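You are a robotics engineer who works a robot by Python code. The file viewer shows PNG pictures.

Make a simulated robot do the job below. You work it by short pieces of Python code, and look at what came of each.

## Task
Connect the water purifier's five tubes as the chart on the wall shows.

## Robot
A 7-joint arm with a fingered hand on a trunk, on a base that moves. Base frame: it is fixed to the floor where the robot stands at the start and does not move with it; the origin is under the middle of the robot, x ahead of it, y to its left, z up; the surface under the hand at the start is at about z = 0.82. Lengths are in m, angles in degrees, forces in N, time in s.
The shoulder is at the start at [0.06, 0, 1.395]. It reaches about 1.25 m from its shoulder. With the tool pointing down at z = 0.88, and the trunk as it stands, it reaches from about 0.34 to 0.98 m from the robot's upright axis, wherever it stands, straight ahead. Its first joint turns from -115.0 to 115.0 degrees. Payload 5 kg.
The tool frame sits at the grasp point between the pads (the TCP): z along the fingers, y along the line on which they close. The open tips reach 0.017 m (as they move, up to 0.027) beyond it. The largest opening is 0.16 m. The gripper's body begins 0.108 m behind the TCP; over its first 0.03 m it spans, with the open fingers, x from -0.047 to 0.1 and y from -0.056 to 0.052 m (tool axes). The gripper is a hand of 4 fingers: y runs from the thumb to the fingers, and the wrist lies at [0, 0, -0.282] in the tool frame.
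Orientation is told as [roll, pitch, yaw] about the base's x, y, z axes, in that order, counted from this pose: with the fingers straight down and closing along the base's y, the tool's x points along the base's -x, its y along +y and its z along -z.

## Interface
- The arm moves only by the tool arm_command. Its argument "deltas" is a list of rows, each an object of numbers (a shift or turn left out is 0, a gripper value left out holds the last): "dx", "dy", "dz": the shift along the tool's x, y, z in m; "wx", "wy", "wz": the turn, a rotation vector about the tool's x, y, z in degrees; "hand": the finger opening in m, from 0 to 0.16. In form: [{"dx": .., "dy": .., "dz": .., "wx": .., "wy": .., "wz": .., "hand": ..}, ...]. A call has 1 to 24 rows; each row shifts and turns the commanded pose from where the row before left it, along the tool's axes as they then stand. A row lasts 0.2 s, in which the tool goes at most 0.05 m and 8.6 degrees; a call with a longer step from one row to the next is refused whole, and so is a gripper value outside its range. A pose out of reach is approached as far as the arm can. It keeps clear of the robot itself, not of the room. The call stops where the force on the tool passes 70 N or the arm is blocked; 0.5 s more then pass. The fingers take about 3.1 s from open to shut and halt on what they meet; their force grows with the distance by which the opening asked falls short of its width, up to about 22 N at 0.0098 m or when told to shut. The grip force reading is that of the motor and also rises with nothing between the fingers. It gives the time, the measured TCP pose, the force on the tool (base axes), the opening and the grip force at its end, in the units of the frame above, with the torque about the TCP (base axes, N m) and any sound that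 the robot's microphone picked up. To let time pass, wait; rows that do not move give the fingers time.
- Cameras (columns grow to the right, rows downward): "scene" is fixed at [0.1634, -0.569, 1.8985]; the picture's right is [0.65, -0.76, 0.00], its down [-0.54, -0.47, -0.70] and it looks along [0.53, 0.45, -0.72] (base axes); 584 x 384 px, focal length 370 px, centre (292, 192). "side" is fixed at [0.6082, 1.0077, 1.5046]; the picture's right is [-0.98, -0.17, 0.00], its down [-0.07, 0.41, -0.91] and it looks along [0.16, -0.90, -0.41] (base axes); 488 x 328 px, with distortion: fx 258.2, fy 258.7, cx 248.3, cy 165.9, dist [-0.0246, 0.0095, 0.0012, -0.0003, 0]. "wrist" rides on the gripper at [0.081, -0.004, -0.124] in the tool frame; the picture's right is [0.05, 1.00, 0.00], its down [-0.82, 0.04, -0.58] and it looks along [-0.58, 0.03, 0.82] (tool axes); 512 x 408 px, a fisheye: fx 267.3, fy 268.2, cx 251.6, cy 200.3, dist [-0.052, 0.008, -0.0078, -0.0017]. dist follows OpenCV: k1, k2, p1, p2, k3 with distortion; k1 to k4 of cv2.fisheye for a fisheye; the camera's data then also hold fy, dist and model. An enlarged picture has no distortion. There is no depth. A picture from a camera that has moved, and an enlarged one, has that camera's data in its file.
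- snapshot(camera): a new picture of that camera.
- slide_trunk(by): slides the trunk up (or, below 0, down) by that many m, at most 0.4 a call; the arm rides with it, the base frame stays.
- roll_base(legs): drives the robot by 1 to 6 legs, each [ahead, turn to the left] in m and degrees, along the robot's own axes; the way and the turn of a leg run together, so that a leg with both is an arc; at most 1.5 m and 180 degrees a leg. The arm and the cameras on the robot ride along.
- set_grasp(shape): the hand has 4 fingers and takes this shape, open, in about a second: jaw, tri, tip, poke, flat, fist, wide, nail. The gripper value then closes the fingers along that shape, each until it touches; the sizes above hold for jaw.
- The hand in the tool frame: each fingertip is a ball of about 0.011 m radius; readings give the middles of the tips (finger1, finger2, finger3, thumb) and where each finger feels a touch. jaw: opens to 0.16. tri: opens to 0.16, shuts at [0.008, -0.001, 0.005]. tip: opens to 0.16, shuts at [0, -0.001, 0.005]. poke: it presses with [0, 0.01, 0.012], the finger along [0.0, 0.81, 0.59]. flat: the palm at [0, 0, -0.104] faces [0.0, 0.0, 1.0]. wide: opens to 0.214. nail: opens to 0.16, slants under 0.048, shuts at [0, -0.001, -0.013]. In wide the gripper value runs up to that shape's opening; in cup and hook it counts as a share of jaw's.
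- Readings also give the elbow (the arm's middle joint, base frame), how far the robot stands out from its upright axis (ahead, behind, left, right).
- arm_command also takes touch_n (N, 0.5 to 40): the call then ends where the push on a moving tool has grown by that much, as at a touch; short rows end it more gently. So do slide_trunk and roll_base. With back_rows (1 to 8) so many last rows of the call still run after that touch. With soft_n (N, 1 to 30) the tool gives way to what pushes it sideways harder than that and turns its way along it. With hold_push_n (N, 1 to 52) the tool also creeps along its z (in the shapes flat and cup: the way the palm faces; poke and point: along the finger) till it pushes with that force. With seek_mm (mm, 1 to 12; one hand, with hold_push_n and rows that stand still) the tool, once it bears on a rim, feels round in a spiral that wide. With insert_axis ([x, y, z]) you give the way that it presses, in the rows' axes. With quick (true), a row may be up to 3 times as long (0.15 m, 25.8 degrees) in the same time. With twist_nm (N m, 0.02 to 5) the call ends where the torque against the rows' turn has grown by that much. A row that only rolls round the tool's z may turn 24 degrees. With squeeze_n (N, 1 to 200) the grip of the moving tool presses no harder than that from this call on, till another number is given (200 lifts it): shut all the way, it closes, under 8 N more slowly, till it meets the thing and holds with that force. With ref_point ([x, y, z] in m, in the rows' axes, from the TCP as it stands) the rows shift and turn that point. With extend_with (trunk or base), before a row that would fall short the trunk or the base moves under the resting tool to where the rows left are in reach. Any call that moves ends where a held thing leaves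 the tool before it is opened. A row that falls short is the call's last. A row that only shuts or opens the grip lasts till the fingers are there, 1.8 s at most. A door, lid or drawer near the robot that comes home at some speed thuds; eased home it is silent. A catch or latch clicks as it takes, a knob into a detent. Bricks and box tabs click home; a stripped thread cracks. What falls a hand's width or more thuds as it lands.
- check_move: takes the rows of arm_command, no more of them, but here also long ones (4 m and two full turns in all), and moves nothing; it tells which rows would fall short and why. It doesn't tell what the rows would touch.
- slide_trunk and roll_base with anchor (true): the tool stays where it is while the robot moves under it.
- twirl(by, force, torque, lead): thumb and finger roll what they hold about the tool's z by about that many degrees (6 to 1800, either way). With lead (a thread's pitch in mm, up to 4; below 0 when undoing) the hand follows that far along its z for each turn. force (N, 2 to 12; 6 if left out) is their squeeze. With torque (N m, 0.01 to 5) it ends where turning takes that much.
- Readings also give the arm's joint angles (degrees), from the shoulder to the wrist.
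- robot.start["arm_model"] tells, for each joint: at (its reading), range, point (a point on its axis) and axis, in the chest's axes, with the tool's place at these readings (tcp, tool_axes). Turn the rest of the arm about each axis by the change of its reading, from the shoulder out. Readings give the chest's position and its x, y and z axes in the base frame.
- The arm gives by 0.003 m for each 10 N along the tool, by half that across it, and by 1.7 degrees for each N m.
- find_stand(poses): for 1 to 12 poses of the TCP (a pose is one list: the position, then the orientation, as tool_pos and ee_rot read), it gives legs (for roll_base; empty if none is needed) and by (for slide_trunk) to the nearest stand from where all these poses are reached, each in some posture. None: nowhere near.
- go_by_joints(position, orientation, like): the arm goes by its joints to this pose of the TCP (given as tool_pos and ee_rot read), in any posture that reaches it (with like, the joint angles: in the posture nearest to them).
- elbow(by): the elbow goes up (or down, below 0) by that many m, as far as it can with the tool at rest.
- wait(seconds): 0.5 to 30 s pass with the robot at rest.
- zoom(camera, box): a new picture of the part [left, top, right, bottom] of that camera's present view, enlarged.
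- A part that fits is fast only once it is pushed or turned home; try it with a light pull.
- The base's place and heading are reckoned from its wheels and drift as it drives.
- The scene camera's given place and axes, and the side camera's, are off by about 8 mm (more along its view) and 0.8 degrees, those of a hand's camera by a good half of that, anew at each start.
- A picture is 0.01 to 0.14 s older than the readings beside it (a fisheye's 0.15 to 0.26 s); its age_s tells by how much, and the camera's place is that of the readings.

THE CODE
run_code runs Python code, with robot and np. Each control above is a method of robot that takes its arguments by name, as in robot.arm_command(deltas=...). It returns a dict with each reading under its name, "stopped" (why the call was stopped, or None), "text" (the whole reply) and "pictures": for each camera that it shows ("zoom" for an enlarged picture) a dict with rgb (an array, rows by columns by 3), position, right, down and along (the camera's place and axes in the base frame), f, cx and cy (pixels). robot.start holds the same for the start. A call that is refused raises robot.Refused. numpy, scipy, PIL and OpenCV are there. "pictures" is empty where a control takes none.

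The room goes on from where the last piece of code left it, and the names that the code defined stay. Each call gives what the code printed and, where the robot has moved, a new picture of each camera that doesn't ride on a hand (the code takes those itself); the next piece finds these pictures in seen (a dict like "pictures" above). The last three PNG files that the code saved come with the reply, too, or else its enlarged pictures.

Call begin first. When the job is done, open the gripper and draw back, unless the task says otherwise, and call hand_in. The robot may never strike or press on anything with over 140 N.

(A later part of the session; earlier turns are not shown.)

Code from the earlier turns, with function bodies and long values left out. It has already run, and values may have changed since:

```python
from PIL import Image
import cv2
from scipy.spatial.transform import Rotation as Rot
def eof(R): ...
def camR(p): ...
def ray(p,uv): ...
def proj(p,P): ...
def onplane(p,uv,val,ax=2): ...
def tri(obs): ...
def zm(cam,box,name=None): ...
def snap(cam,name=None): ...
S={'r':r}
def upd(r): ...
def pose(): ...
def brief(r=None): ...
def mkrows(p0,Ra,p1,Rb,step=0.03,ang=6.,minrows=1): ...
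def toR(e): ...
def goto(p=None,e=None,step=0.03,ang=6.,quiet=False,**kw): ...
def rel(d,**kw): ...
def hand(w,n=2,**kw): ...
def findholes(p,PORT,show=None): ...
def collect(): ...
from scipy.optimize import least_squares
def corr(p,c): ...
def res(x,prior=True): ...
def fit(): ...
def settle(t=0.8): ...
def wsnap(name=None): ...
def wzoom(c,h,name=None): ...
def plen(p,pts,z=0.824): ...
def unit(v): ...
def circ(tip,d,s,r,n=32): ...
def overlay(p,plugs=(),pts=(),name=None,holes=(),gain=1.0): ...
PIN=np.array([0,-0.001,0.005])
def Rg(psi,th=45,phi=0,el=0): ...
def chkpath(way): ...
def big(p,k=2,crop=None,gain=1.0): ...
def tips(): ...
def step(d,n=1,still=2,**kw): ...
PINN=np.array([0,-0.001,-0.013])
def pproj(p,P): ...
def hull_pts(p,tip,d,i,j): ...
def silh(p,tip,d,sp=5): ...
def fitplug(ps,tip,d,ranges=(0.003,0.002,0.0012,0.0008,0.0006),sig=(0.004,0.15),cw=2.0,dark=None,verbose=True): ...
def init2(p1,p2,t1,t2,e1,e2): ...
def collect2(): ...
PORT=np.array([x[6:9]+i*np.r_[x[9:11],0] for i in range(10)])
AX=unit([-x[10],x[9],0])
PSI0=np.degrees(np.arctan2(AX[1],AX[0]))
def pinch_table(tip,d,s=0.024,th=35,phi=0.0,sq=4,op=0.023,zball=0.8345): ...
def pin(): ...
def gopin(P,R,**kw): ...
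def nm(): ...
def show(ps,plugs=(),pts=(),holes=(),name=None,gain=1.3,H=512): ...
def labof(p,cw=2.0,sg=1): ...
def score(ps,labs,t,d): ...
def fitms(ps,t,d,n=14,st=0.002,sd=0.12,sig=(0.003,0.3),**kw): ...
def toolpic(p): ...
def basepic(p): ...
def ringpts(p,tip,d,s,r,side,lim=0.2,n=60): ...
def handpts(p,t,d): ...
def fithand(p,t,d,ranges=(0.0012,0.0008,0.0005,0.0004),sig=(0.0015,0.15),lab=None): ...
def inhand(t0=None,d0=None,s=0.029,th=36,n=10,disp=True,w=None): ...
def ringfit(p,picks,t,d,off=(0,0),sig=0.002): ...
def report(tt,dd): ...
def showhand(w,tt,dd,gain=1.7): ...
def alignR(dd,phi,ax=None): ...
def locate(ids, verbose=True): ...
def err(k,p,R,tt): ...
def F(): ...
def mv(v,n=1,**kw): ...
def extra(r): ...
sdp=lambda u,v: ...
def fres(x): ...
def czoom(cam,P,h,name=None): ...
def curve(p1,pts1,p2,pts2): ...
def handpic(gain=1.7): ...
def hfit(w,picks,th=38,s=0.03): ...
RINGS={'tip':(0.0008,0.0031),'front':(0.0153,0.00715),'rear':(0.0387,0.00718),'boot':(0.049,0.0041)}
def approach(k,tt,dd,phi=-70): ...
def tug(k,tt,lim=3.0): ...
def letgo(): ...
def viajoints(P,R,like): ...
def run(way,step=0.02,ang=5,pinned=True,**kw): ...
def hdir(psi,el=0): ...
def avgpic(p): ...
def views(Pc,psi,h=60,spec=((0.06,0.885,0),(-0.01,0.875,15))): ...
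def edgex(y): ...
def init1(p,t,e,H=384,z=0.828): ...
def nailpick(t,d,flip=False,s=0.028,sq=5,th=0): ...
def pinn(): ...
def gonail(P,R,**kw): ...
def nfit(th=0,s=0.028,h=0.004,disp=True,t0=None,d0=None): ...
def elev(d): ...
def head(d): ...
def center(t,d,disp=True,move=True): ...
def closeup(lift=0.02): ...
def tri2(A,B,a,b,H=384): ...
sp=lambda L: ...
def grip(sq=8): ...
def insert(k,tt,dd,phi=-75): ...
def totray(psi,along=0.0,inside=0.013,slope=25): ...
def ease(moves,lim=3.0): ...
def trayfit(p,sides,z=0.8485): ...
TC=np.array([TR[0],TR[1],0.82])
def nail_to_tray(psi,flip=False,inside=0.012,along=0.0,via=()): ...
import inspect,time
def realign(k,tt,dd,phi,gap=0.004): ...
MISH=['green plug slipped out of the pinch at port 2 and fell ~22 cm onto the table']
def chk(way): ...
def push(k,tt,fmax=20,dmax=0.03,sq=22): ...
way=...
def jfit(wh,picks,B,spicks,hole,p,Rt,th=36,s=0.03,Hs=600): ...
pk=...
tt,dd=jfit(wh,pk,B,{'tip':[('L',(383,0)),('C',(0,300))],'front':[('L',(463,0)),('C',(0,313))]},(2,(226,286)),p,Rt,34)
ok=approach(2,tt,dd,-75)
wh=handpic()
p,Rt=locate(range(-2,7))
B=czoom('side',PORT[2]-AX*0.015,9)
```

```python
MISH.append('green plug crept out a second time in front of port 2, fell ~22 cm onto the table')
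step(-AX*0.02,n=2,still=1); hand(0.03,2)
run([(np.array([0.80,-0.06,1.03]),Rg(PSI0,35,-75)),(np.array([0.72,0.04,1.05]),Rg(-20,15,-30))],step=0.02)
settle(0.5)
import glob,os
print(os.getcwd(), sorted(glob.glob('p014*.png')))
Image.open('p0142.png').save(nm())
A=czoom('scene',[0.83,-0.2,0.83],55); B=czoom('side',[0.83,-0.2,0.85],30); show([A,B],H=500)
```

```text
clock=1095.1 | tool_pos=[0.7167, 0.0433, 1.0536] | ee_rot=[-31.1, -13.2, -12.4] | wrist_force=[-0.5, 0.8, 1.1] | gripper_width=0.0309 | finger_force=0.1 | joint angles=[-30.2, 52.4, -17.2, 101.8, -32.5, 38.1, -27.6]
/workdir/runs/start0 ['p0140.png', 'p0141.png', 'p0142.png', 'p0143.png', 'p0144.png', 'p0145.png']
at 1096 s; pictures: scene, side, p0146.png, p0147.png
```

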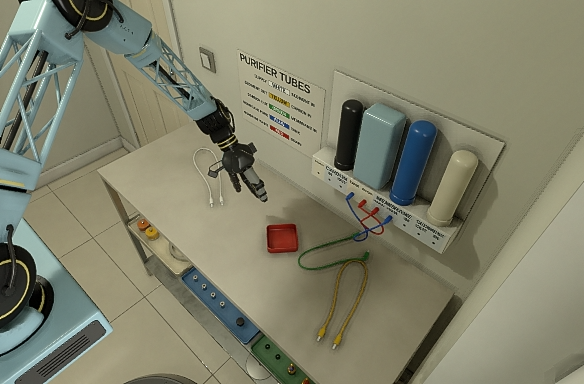

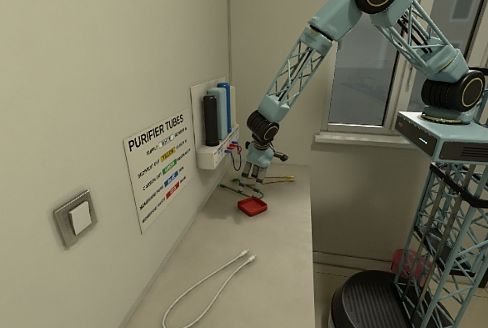

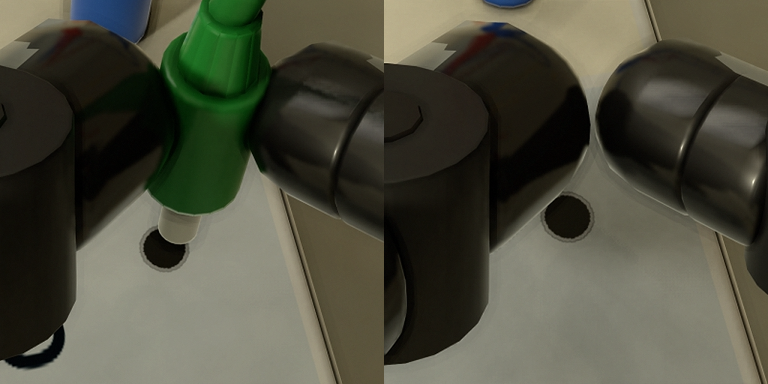

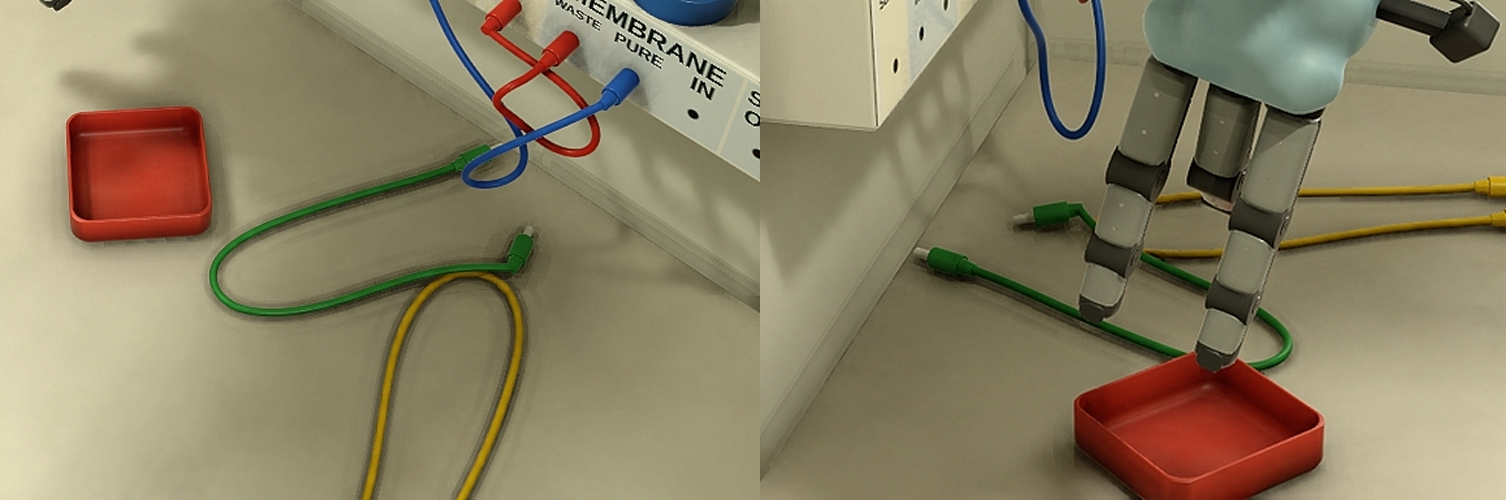

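```python
ka=A['rgb'].shape[0]/500
for n_,uv in dict(apex=(213,275),a2=(240,310),a3=(240,235),lmid=(340,202),lboot=(455,165),rmid=(370,293),rboot=(510,268),rtip=(529,229),yapex=(470,274),yl=(395,340),yr=(520,330),ylo=(370,495)).items():
    print(n_,np.round(onplane(A,np.array(uv)*ka,0.824),3))
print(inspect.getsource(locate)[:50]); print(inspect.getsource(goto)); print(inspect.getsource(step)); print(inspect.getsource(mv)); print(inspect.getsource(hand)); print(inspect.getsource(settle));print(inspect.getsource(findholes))
```

```text
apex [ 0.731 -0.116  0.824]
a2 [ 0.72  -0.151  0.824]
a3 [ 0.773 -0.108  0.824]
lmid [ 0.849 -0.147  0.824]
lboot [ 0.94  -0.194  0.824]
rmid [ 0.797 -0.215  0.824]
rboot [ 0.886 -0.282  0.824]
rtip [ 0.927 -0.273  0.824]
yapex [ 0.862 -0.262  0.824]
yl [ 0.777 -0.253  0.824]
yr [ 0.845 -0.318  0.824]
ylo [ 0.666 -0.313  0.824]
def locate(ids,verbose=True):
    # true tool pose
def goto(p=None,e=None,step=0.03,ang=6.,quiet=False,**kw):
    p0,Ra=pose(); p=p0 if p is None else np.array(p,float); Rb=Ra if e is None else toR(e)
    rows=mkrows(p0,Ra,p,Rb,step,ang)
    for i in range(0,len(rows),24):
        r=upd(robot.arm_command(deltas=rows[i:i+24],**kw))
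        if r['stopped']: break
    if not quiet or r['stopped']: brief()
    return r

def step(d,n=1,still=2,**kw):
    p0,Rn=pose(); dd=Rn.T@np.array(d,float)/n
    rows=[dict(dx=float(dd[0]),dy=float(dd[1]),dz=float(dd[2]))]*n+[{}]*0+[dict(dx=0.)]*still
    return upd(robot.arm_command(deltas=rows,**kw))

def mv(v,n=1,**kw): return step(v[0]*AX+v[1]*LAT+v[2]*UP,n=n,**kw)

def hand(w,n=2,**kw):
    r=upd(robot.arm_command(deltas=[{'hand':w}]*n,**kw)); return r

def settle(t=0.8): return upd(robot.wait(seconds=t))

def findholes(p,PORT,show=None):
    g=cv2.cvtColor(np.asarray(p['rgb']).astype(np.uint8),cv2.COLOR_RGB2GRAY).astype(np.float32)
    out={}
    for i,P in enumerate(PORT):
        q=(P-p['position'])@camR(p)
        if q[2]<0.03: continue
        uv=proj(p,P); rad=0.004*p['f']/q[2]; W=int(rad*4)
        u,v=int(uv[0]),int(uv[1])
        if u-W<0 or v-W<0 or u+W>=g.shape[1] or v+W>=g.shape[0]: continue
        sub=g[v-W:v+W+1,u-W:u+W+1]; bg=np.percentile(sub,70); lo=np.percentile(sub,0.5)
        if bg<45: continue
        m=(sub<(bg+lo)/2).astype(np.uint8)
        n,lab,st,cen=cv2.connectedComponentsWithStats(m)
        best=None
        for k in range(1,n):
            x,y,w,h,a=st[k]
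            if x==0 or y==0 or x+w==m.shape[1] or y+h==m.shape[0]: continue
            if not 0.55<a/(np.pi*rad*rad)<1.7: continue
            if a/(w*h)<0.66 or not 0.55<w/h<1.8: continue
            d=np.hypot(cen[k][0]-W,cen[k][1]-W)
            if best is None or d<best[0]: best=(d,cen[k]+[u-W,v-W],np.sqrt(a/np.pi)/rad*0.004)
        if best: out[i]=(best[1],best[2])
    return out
at 1096 s; pictures: none, as the robot has not moved
```

```python
Pa=np.array([0.727,-0.122,0.8235])
run([(np.array([0.70,-0.06,1.0]),Rg(-70,0,0)),(Pa+[0,0,0.085],Rg(-112,0,0))],step=0.02); settle(0.6)
w=avgpic(wzoom(Pa,90)); show([w],pts=[Pa],H=408); print(S['r']['elbow'])
```

```text
clock=1100.9 | tool_pos=[0.727, -0.1211, 0.914] | ee_rot=[-0.3, 0.0, -112.1] | wrist_force=[0.1, -0.4, 0.1] | gripper_width=0.0309 | finger_force=0.0 | joint angles=[5.3, 61.1, -6.7, 95.9, 14.8, 24.1, 0.0]
[0.5179, -0.044, 1.5985]
at 1101 s; pictures: scene, side, p0148.png
```

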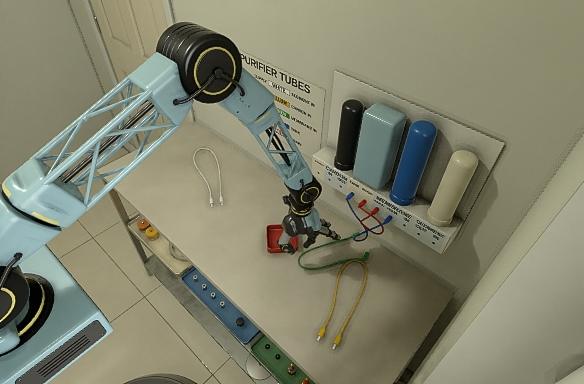

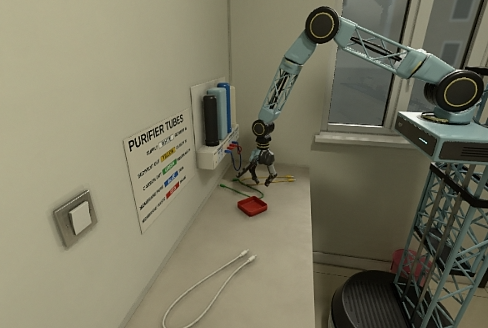

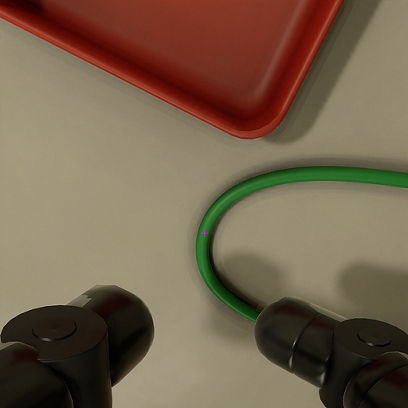

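```python
Pa=onplane(w,np.array([203,245])*w['rgb'].shape[0]/408,0.8232); print(Pa)
nailpick(Pa,hdir(-112),False,s=0.0,sq=4)
```

```text
[ 0.7246 -0.1274  0.8232]
clock=1102.3 | tool_pos=[0.7256, -0.1274, 0.8919] | ee_rot=[0.1, -0.2, -112.0] | wrist_force=[-0.8, 0.4, -0.3] | gripper_width=0.0309 | finger_force=0.0 | joint angles=[5.9, 63.1, -6.5, 95.1, 14.7, 22.5, -0.4]
clock=1107.6 | tool_pos=[0.7275, -0.1263, 0.8524] | ee_rot=[0.3, 0.3, -112.0] | wrist_force=[-0.2, -0.7, 0.4] | gripper_width=0.026 | finger_force=0.1 | joint angles=[6.7, 67.2, -5.6, 92.5, 14.9, 20.7, -0.8]
clock=1111.2 | stopped=stopped in row 5: the force on the tool changed by as much as was asked; the commanded pose now lies on the row's line, as far along as the tool got | tool_pos=[0.7248, -0.1296, 0.8214] | ee_rot=[-0.1, 0.0, -112.0] | wrist_force=[-0.8, 0.3, 0.2] | gripper_width=0.026 | finger_force=0.1 | joint angles=[7.0, 70.4, -5.3, 90.5, 14.8, 19.8, -0.8]
clock=1112.4 | tool_pos=[0.7243, -0.1276, 0.8214] | ee_rot=[0.2, 0.1, -112.1] | wrist_force=[0.1, 0.2, 1.2] | mean force=[-0.43, -0.31, 0.65] | gripper_width=0.026 | finger_force=0.1 | joint angles=[7.1, 70.4, -5.2, 90.7, 14.9, 19.4, -0.8]
[[ 0.8502 -0.1462  0.8375]
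 [ 0.7452 -0.1358  0.8341]
 [ 0.8269 -0.201   0.8339]
 [ 0.6999 -0.1177  0.8351]]
clock=1115.1 | tool_pos=[0.726, -0.1279, 0.8216] | ee_rot=[0.3, -0.1, -112.1] | wrist_force=[0.4, -0.2, 2.6] | mean force=[0.6, -0.52, 3.15] | gripper_width=0.0 | finger_force=3.9 | joint angles=[6.8, 70.3, -5.4, 90.7, 14.9, 19.5, -0.6]
    touch [None, None, [-0.0293, 0.115, 0.003], None]
[[0.0301, 0.117, -0.0081], [0.0001, 0.0069, -0.0101], [-0.0294, 0.1151, -0.0066], [0.0003, -0.0133, -0.0128]]
at 1115 s; pictures: scene, side, p0149.png
```

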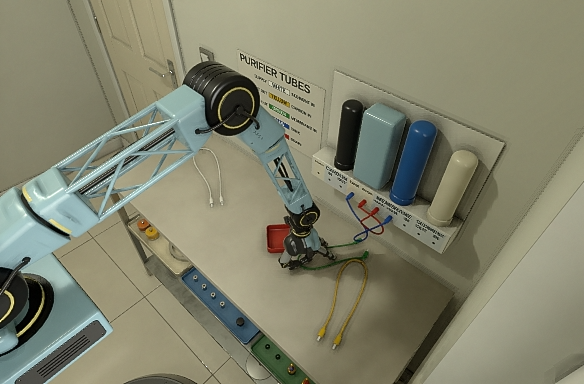

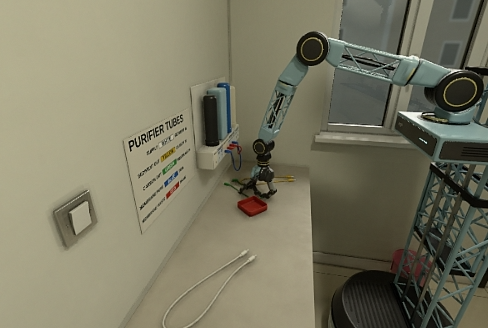

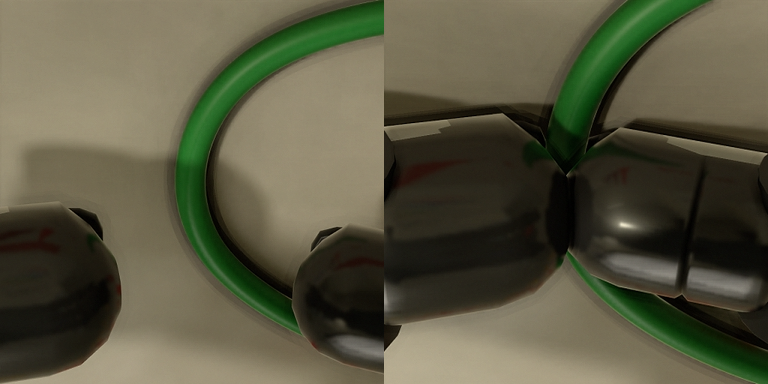

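```python
step([0,0,0.0012],still=1)
r=step(hdir(172)*0.03,n=4,still=2,touch_n=4); brief()
show([wzoom([252,195],70),czoom('scene',[0.8,-0.18,0.83],45)],H=400)
```

```text
clock=1118.5 | tool_pos=[0.6958, -0.1245, 0.8256] | ee_rot=[0.6, -0.2, -112.0] | wrist_force=[1.3, 0.2, 3.4] | mean force=[1.73, 0.13, 3.72] | gripper_width=0.0 | finger_force=4.0 | joint angles=[7.3, 68.6, -4.5, 95.9, 14.9, 15.5, -1.3]
    touch [None, None, [-0.0297, 0.1104, 0.0059], None]
at 1119 s; pictures: scene, side, p0150.png
```

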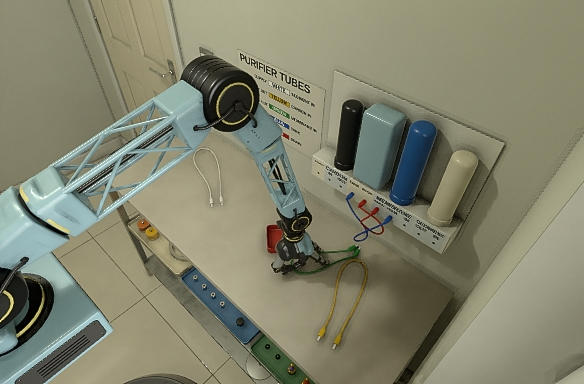

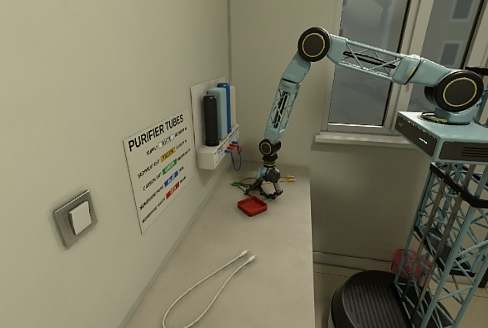

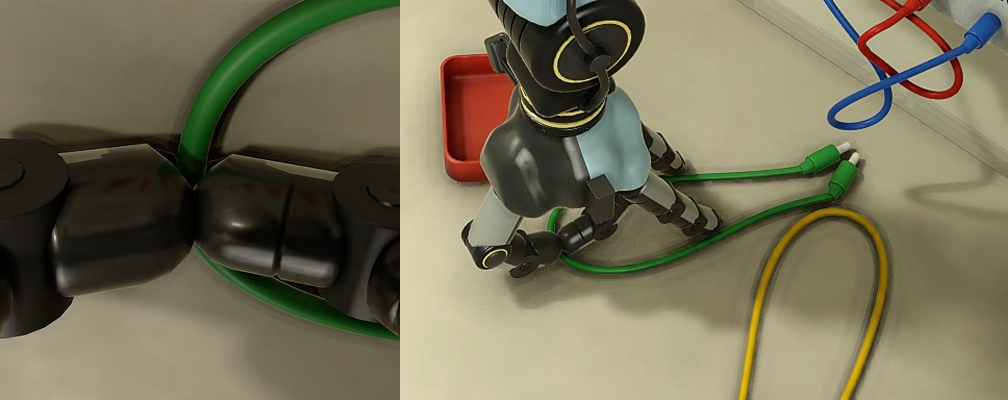

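```python
step([0,0,0.004],still=1); brief()
r=step(hdir(168)*0.145,n=15,still=2,touch_n=4); brief()
show([wzoom([252,195],70),czoom('scene',[0.68,-0.15,0.83],50)],H=400)
```

```text
clock=1119.5 | tool_pos=[0.6949, -0.1238, 0.8262] | ee_rot=[0.0, -0.2, -112.1] | wrist_force=[1.1, 0.6, 2.0] | gripper_width=0.0 | finger_force=3.8 | joint angles=[7.3, 68.4, -4.6, 96.0, 14.9, 16.1, -1.2]
    touch [None, None, [-0.0297, 0.1094, 0.0077], None]
clock=1126.0 | tool_pos=[0.5538, -0.0936, 0.826] | ee_rot=[0.1, -0.2, -112.0] | wrist_force=[1.2, -1.2, 2.8] | mean force=[0.79, -0.06, 2.17] | gripper_width=0.0 | finger_force=4.2 | joint angles=[10.9, 64.7, 0.2, 116.7, 14.3, -1.5, -3.0]
    touch [[0.0294, 0.1074, 0.0068], None, [-0.0303, 0.1088, 0.0061], None]
at 1126 s; pictures: scene, side, p0151.png
```

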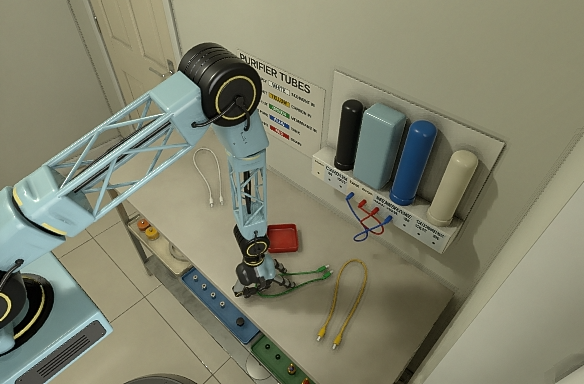

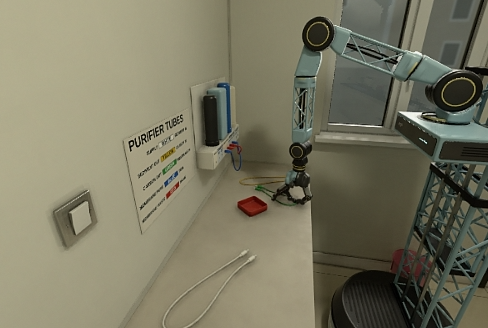

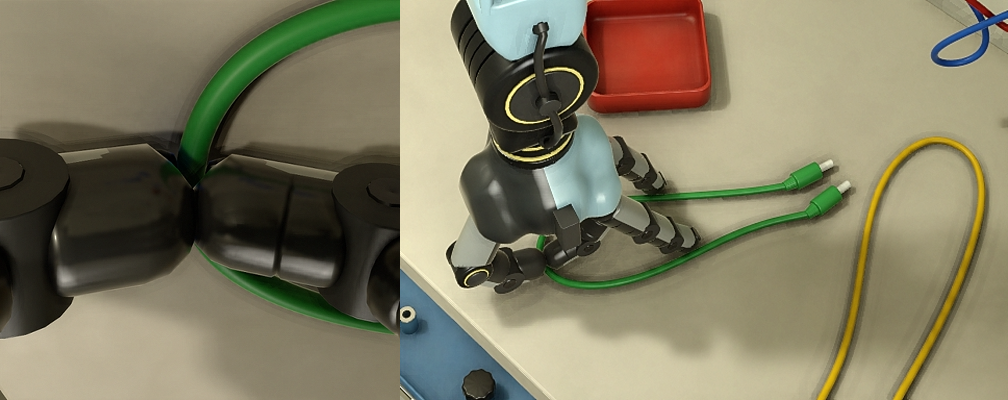

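```python
hand(0.02,2); rel([0,0,0.07],step=0.012,quiet=True); upd(robot.set_grasp(shape='tip')); hand(0.06,1)
A=czoom('scene',[0.77,-0.2,0.83],25); ka=A['rgb'].shape[0]/384
Pc=np.array([0.775,-0.205,0.827])
run([(np.array([0.70,-0.17,0.93]),Rg(-60,0,0))],step=0.02)
V=views(Pc,-15,70,spec=((0.03,0.90,0),(-0.02,0.89,12)))
show(V,pts=[Pc],H=408)
```

```text
clock=1135.1 | tool_pos=[0.7013, -0.1725, 0.9341] | ee_rot=[-0.3, 0.0, -60.0] | wrist_force=[-0.1, -0.4, 0.3] | gripper_width=0.06 | finger_force=0.1 | joint angles=[18.7, 58.2, 5.0, 99.1, -11.3, 23.3, -35.6]
clock=1137.5 | tool_pos=[0.8053, -0.2115, 0.9043] | ee_rot=[-0.2, -0.3, -15.1] | wrist_force=[-0.3, -0.4, 0.2] | gripper_width=0.06 | finger_force=0.0 | joint angles=[26.2, 69.3, 16.7, 78.0, -26.9, 36.3, -73.0]
clock=1139.5 | tool_pos=[0.7548, -0.1981, 0.8967] | ee_rot=[0.3, -11.8, -14.9] | wrist_force=[0.5, -0.1, -0.4] | gripper_width=0.06 | finger_force=0.1 | joint angles=[21.7, 62.8, 7.3, 96.9, -31.0, 10.1, -64.2]
at 1140 s; pictures: scene, side, p0152.png
```

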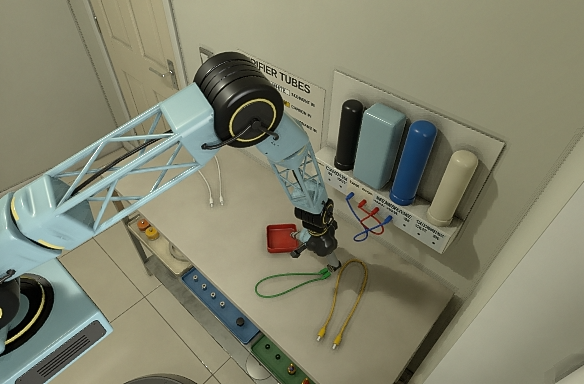

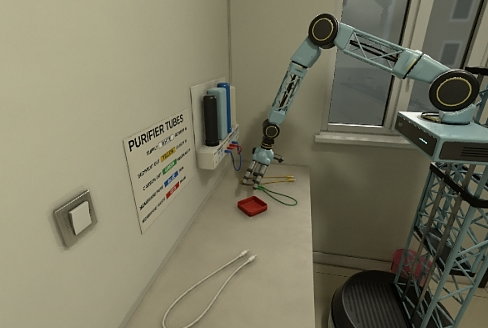

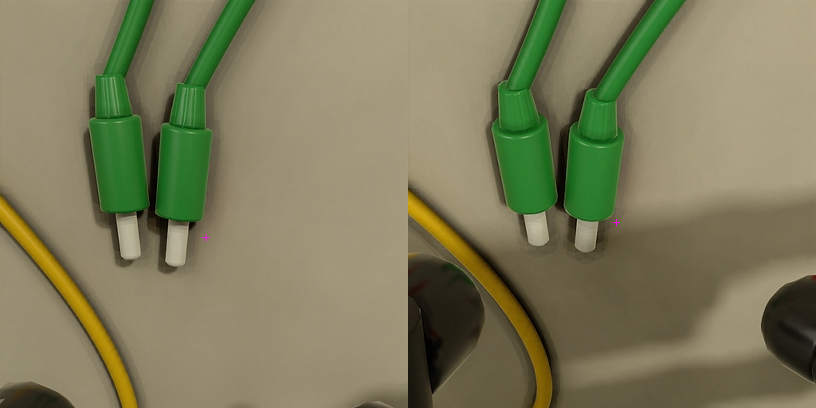

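```python
Pa=np.array([0.555,-0.094,0.8235])
run([(np.array([0.66,-0.15,0.93]),Rg(-70,0,0)),(Pa+[0,0,0.075],Rg(-120,0,0))],step=0.02); settle(0.6)
w=avgpic(wzoom(Pa,90)); show([w],pts=[Pa],H=408); print(S['r']['elbow'])
```

```text
clock=1145.5 | tool_pos=[0.5562, -0.0952, 0.9032] | ee_rot=[-0.2, 0.1, -120.4] | wrist_force=[0.3, 0.3, 0.5] | gripper_width=0.06 | finger_force=0.1 | joint angles=[9.7, 55.6, -1.3, 121.0, 19.9, 3.8, 0.0]
[0.4901, -0.0736, 1.6424]
at 1146 s; pictures: scene, side, p0153.png
```

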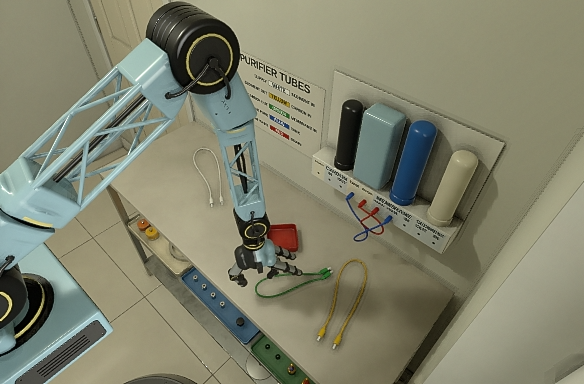

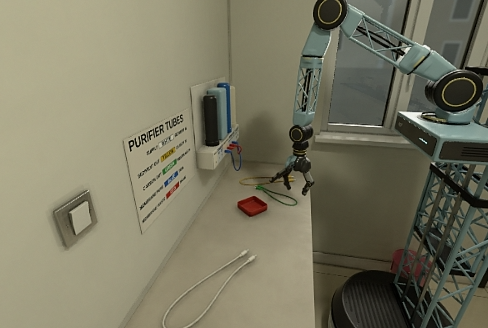

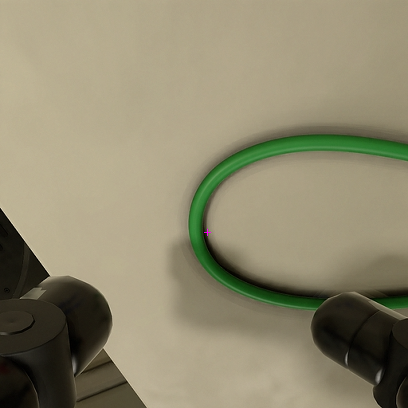

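```python
Pa=onplane(w,np.array([196,225])*w['rgb'].shape[0]/408,0.8232); print(Pa)
nailpick(Pa,hdir(-120),False,s=0.0,sq=4)
z=pinn()[2]+0.005; print(z)
wp=[(np.r_[pinn()[:2],z],Rg(-120,0,4)),(np.array([0.535,-0.03,z]),Rg(-135,0,4)),(np.array([0.535,0.06,z]),Rg(-155,0,4))]
run([(p-R_@PINN,R_) for p,R_ in wp],step=0.01,ang=3,pinned=False)
show([wzoom([252,195],70),czoom('side',[0.62,0.0,0.83],35)],H=400)
```

```text
[ 0.5523 -0.0892  0.8232]
clock=1146.8 | tool_pos=[0.5522, -0.0885, 0.8944] | ee_rot=[0.0, 0.0, -119.9] | wrist_force=[0.1, -0.1, 0.3] | gripper_width=0.06 | finger_force=0.1 | joint angles=[9.2, 56.6, -1.0, 121.2, 20.0, 2.3, 0.1]
clock=1152.1 | tool_pos=[0.5536, -0.0886, 0.8513] | ee_rot=[0.0, -0.1, -119.9] | wrist_force=[-0.4, 0.2, 0.0] | gripper_width=0.0265 | finger_force=0.1 | joint angles=[10.2, 61.8, 0.0, 118.3, 19.6, -0.1, 0.0]
clock=1155.9 | stopped=stopped in row 7: the force on the tool changed by as much as was asked; the commanded pose now lies on the row's line, as far along as the tool got | tool_pos=[0.5537, -0.0907, 0.8199] | ee_rot=[0.6, -0.1, -120.1] | wrist_force=[0.6, -0.7, 1.2] | gripper_width=0.0265 | finger_force=0.0 | joint angles=[10.9, 65.5, 0.7, 116.5, 19.4, -2.7, 0.0]
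clock=1157.1 | tool_pos=[0.5541, -0.0908, 0.82] | ee_rot=[0.6, 0.0, -120.1] | wrist_force=[-0.4, 0.0, 1.6] | mean force=[-0.33, 0.53, 2.1] | gripper_width=0.0265 | finger_force=0.0 | joint angles=[11.0, 65.5, 0.7, 116.5, 19.3, -2.7, 0.0]
[[ 0.6754 -0.127   0.8338]
 [ 0.574  -0.102   0.832 ]
 [ 0.646  -0.1793  0.8356]
 [ 0.5308 -0.0771  0.8337]]
clock=1159.8 | tool_pos=[0.556, -0.0912, 0.8214] | ee_rot=[1.6, -0.1, -119.9] | wrist_force=[2.4, -1.8, 7.0] | mean force=[2.55, -1.82, 6.59] | gripper_width=0.0001 | finger_force=4.5 | joint angles=[10.9, 65.3, 0.8, 116.9, 19.4, -4.0, 0.0]
[[0.0296, 0.1168, -0.0085], [-0.0007, 0.0087, -0.0108], [-0.0301, 0.1193, -0.0089], [-0.0002, -0.0142, -0.0134]]
0.8393669901069206
clock=1165.4 | tool_pos=[0.5357, 0.0568, 0.8263] | ee_rot=[4.3, 0.1, -154.9] | wrist_force=[-0.1, -0.1, 0.8] | gripper_width=0.0001 | finger_force=4.1 | joint angles=[-5.8, 64.8, 3.6, 120.3, 48.4, -9.7, 24.0]
at 1166 s; pictures: scene, side, p0154.png, p0155.png
```

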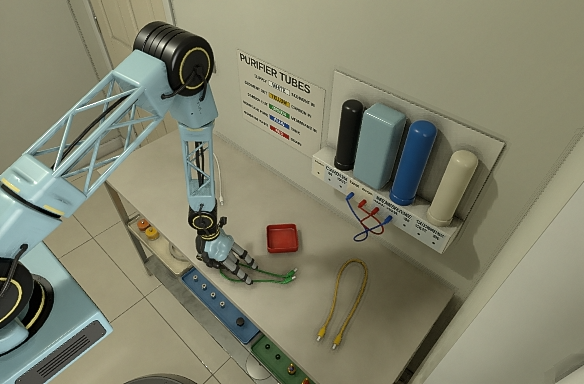

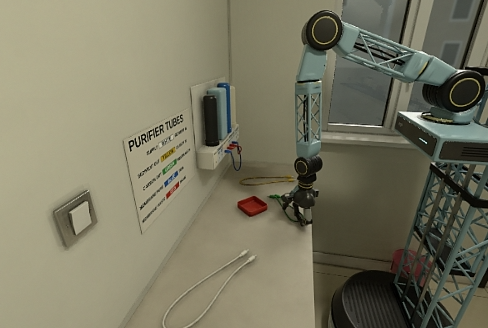

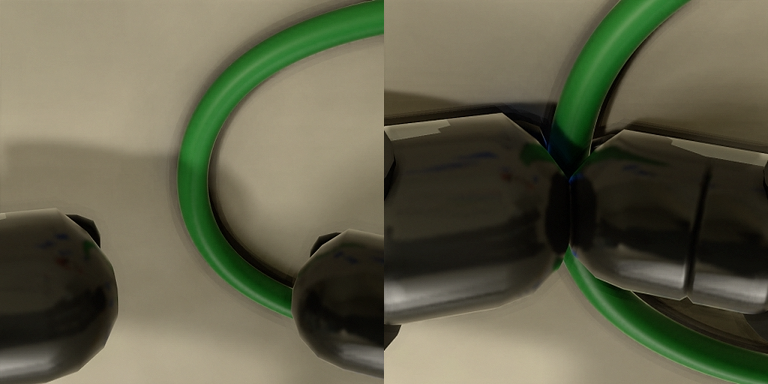

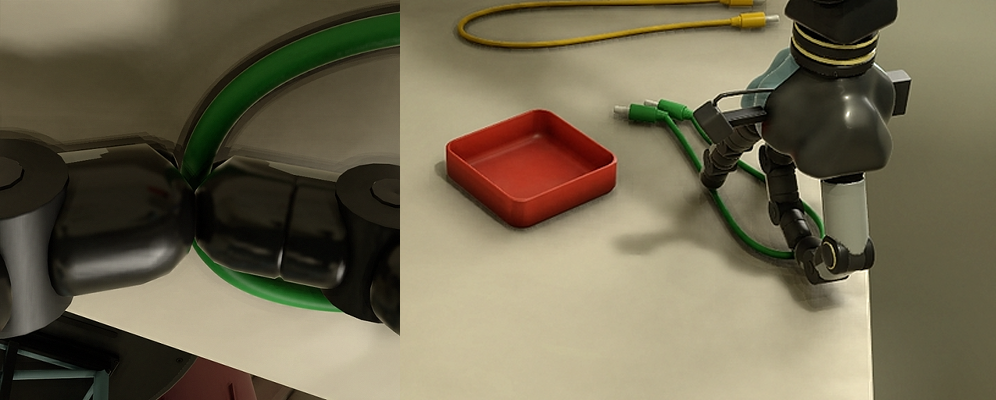

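```python
wp=[(np.array([0.545,0.17,z]),Rg(-167,0,4)),(np.array([0.565,0.31,z]),Rg(-176,0,4))]
run([(p-R_@PINN,R_) for p,R_ in wp],step=0.012,ang=3,pinned=False)
step([0,0,-0.003]); hand(0.02,2); rel([0,0,0.08],step=0.012,quiet=True)
Pc=np.array([0.60,0.12,0.825])
run([(np.array([0.60,0.2,0.95]),Rg(-130,0,0)),(np.array([0.60,0.09,0.95]),Rg(-85,0,0))],step=0.02); settle(0.6)
w=avgpic(wzoom(Pc,130)); show([w],pts=[Pc],H=600)
```

```text
clock=1171.2 | tool_pos=[0.5653, 0.3081, 0.8269] | ee_rot=[4.1, 0.0, -175.7] | wrist_force=[-0.3, 0.4, 1.5] | gripper_width=0.0001 | finger_force=4.0 | joint angles=[-54.1, 71.3, -25.4, 102.8, 64.2, 23.4, 67.8]
clock=1180.5 | tool_pos=[0.5987, 0.0897, 0.9558] | ee_rot=[0.1, 0.2, -85.3] | wrist_force=[0.9, 0.6, 0.0] | gripper_width=0.0207 | finger_force=0.1 | joint angles=[-15.1, 50.7, -6.6, 118.3, 25.6, 12.3, -18.9]
at 1181 s; pictures: scene, side, p0156.png
```

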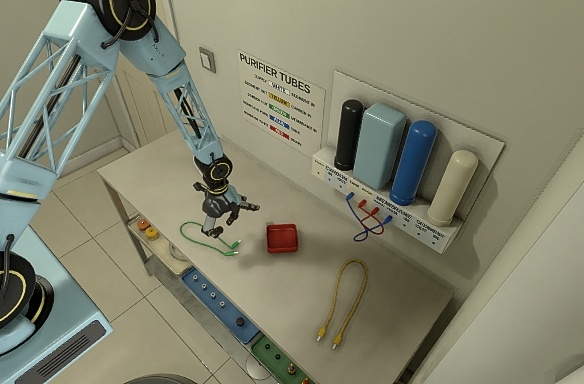

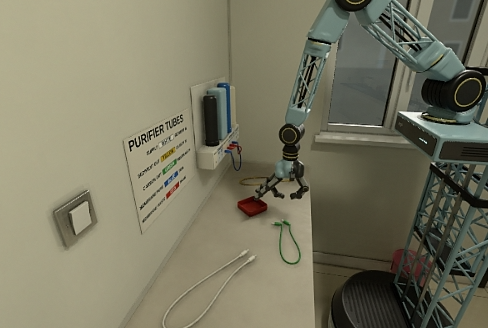

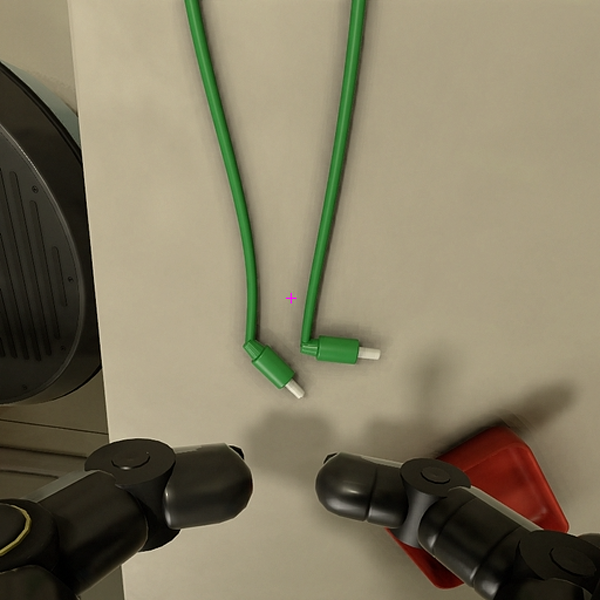

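```python
t0,d0=init1(w,(380,354),(303,347),H=600); t1,d1=init1(w,(302,396),(247,345),H=600); print(head(d0),head(d1))
V=views(t0-d0*0.025,head(d0),60,spec=((0.05,0.90,0),(-0.01,0.89,12)))
t,d=fitms(V,t0,d0,n=10)
show(V,[(t,d)],H=384); print(S['r']['elbow'])
```

```text
init [0.6587 0.0961 0.828 ] 0.04772517777428445
init [0.6155 0.0627 0.828 ] 0.04764199439917646
2.2874351166674 -36.397536410607714
clock=1185.1 | tool_pos=[0.6842, 0.0981, 0.9041] | ee_rot=[0.1, 0.2, 2.2] | wrist_force=[0.1, -0.3, 0.6] | gripper_width=0.0207 | finger_force=0.1 | joint angles=[-5.0, 59.7, 4.9, 102.8, -13.1, 18.3, -72.2]
clock=1187.2 | tool_pos=[0.6238, 0.0945, 0.8937] | ee_rot=[0.1, -12.2, 2.8] | wrist_force=[0.2, 0.1, 0.3] | gripper_width=0.0207 | finger_force=0.1 | joint angles=[-14.6, 57.7, -4.8, 119.3, -12.5, -9.3, -67.8]
scores [np.float64(0.76), np.float64(0.76), np.float64(0.76), np.float64(0.76), np.float64(0.76)] tip [0.6585 0.0953 0.8271] d [0.9993 0.037  0.004 ] heading 2.1 elev 0.2
[0.491, 0.1083, 1.6274]
at 1188 s; pictures: scene, side, p0157.png
```

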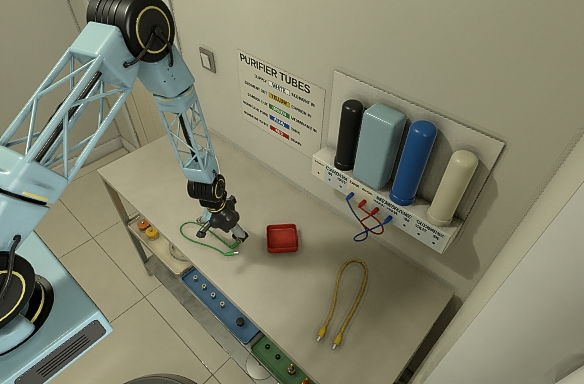

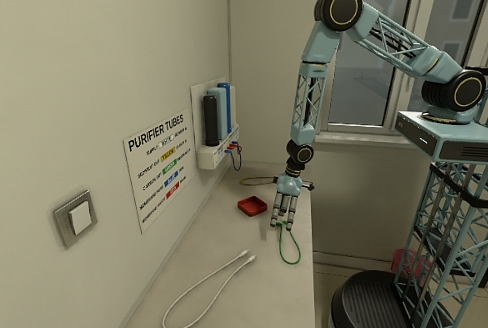

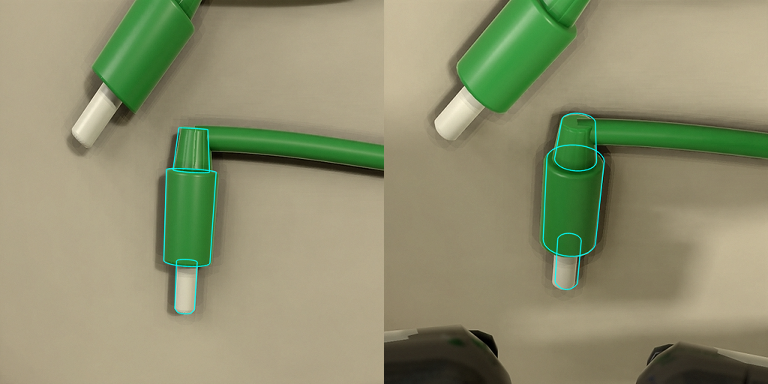

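```python
d=unit(d*[1,1,0])
nailpick(t,d,False,s=0.0255,sq=5)
```

```text
clock=1190.3 | tool_pos=[0.6322, 0.0952, 0.8522] | ee_rot=[-0.1, -0.2, 1.7] | wrist_force=[-0.5, 1.1, -0.1] | gripper_width=0.025 | finger_force=0.2 | joint angles=[-7.6, 63.5, 2.3, 107.7, -14.7, 9.0, -68.7]
clock=1194.3 | stopped=stopped in row 8: the force on the tool changed by as much as was asked; the commanded pose now lies on the row's line, as far along as the tool got | tool_pos=[0.6343, 0.0961, 0.8182] | ee_rot=[0.1, 0.1, 2.2] | wrist_force=[-0.4, -0.4, 2.1] | gripper_width=0.0265 | finger_force=0.2 | joint angles=[-7.2, 67.2, 2.5, 104.9, -15.3, 8.3, -68.9]
    touch [None, None, None, [-0.0002, -0.0253, -0.001]]
clock=1195.0 | tool_pos=[0.6335, 0.0955, 0.8196] | ee_rot=[0.1, 0.1, 2.3] | wrist_force=[1.1, -0.3, 2.6] | mean force=[0.55, -0.23, 2.63] | gripper_width=0.0267 | finger_force=0.1 | joint angles=[-7.3, 67.2, 2.4, 105.1, -15.3, 8.2, -68.8]
    touch [None, None, None, [-0.0002, -0.0266, -0.0015]]
[[0.598  0.2192 0.8346]
 [0.6326 0.1184 0.8314]
 [0.6587 0.2185 0.8319]
 [0.6344 0.0697 0.8331]]
clock=1196.6 | tool_pos=[0.6337, 0.0987, 0.8194] | ee_rot=[1.0, 0.1, 2.4] | wrist_force=[-0.5, 3.7, 5.6] | mean force=[-0.49, 2.13, 4.29] | gripper_width=0.0111 | finger_force=4.6 | joint angles=[-6.2, 67.2, 3.5, 105.1, -15.5, 8.1, -69.3]
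    touch [[0.0296, 0.1149, 0.0012], [0.0, 0.0051, -0.0111], [-0.0302, 0.1153, 0.0015], [0.0003, -0.0087, -0.0106]]
[[0.0298, 0.1163, -0.007], [0.0003, 0.0137, -0.013], [-0.0304, 0.1165, -0.008], [0.0002, -0.0198, -0.0137]]
at 1197 s; pictures: scene, side, p0158.png
```

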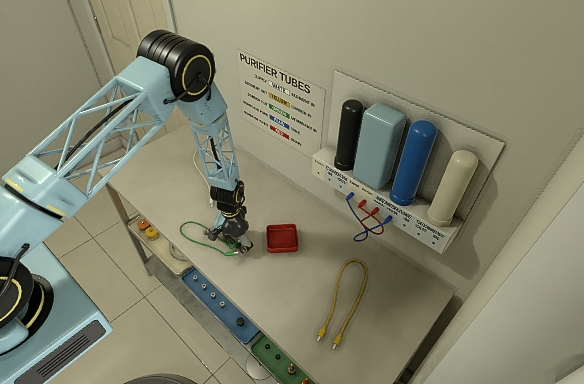

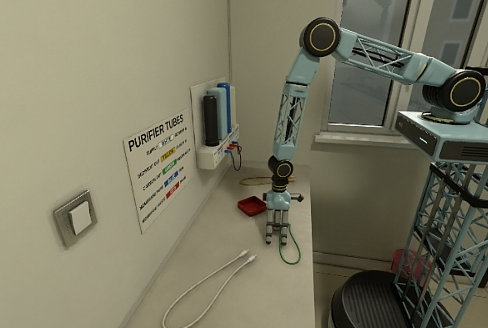

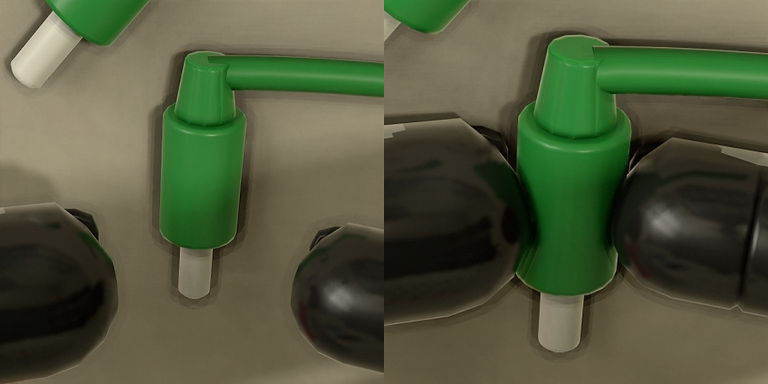

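```python
ok=nail_to_tray(-44.4,False,inside=0.012,along=0.0); print(ok)
w=avgpic(wzoom(TC+[-0.015,0.015,0.03],60))
A=czoom('scene',[0.70,0.08,0.85],45); B=czoom('side',[0.745,0.0,0.85],20); show([w,B],H=384); show([A],H=500)
```

```text
0.0092 8.3 [None, [-0.0003, 0.0059, -0.0099], [-0.0302, 0.0997, 0.0112], [0.0, -0.0089, -0.0112]]
clock=1202.9 | tool_pos=[0.7438, 0.0054, 0.863] | ee_rot=[0.1, 0.0, -44.3] | wrist_force=[-0.1, -0.1, -0.1] | gripper_width=0.0091 | finger_force=8.6 | joint angles=[-0.7, 66.4, -0.6, 92.1, 1.8, 21.5, -46.9]
    touch [None, [0.0008, 0.0053, -0.0096], None, [-0.0008, -0.009, -0.0111]]
clock=1204.8 | tool_pos=[0.7439, -0.0015, 0.8508] | ee_rot=[0.1, 0.0, -44.2] | wrist_force=[0.7, 1.3, 0.7] | gripper_width=0.0091 | finger_force=8.4 | joint angles=[-0.3, 67.6, -0.5, 91.2, 1.6, 21.0, -47.1]
    touch [None, [-0.0002, 0.0056, -0.0105], None, [-0.0004, -0.0085, -0.0119]]
True
at 1214 s; pictures: scene, side, p0159.png, p0160.png
```

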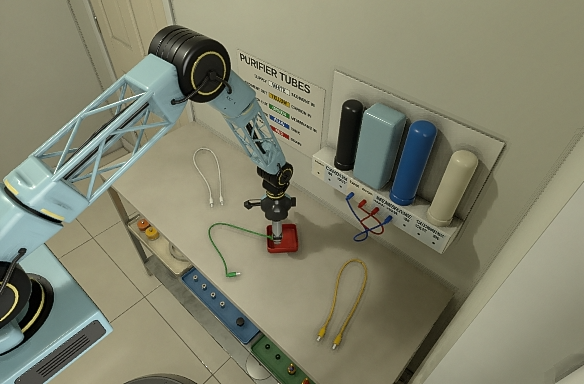

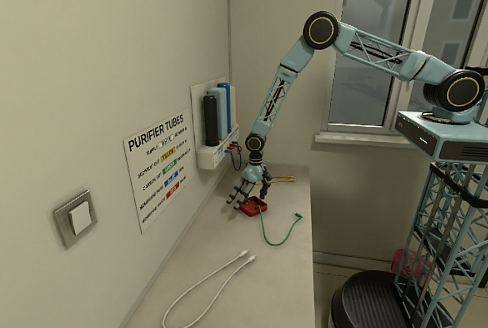

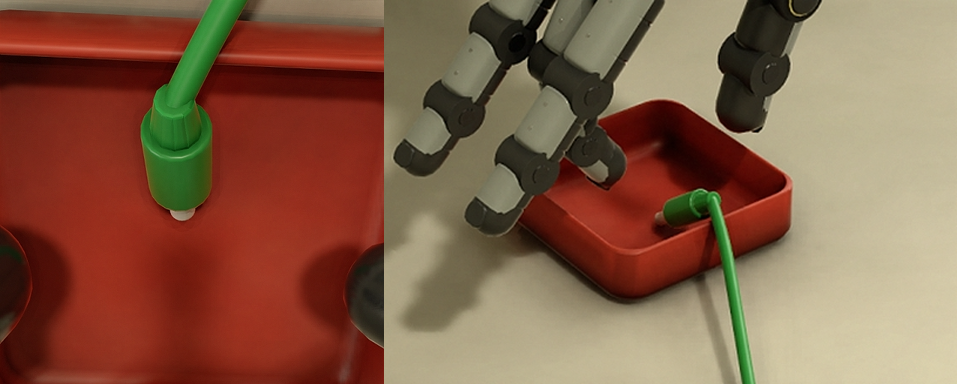

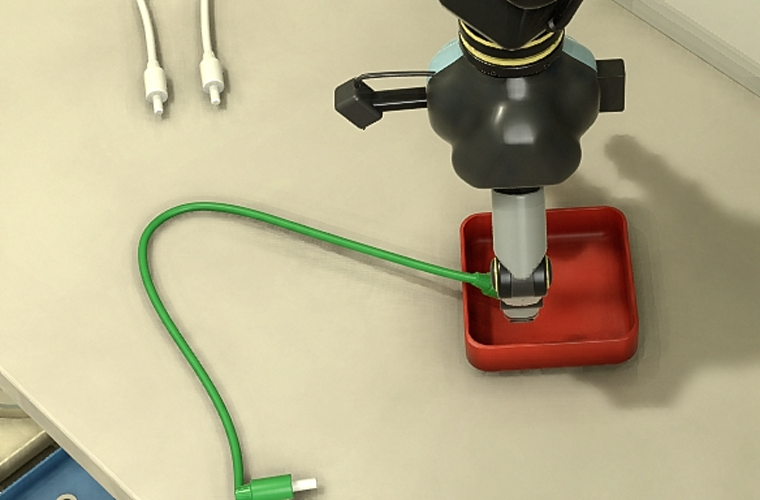

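```python
t0,r1=tri2(w,B,(182,211),(659,219)); e0,r2=tri2(w,B,(178,99),(712,197)); print(t0,r1,e0,r2,np.linalg.norm(t0-e0))
d0=unit(t0-e0); print(head(d0),elev(d0))
V=views((t0+e0)/2,head(d0),55,spec=((0.075,0.895,0),))
t,d=fitms(V+[w,B],t0,d0,n=8,st=0.001,sd=0.05)
show(V+[w,B],[(t,d)],H=384)
```

```text
[ 0.7514 -0.0094  0.8274] [0.0004, 0.0004] [0.722  0.016  0.8594] [0.001, 0.001] 0.050335413690462724
-40.73074818348276 -39.48552354819221
clock=1215.7 | tool_pos=[0.7934, -0.0437, 0.9] | ee_rot=[0.1, 0.2, -40.9] | wrist_force=[-0.8, -0.4, 0.2] | gripper_width=0.0592 | finger_force=0.0 | joint angles=[3.2, 65.7, -0.3, 85.2, 0.7, 29.2, -52.9]
scores [np.float64(0.96), np.float64(0.96), np.float64(0.96), np.float64(0.96), np.float64(0.96)] tip [ 0.7513 -0.009   0.8278] d [ 0.6017 -0.4844 -0.6351] heading -38.8 elev -39.4
at 1217 s; pictures: scene, side, p0161.png
```

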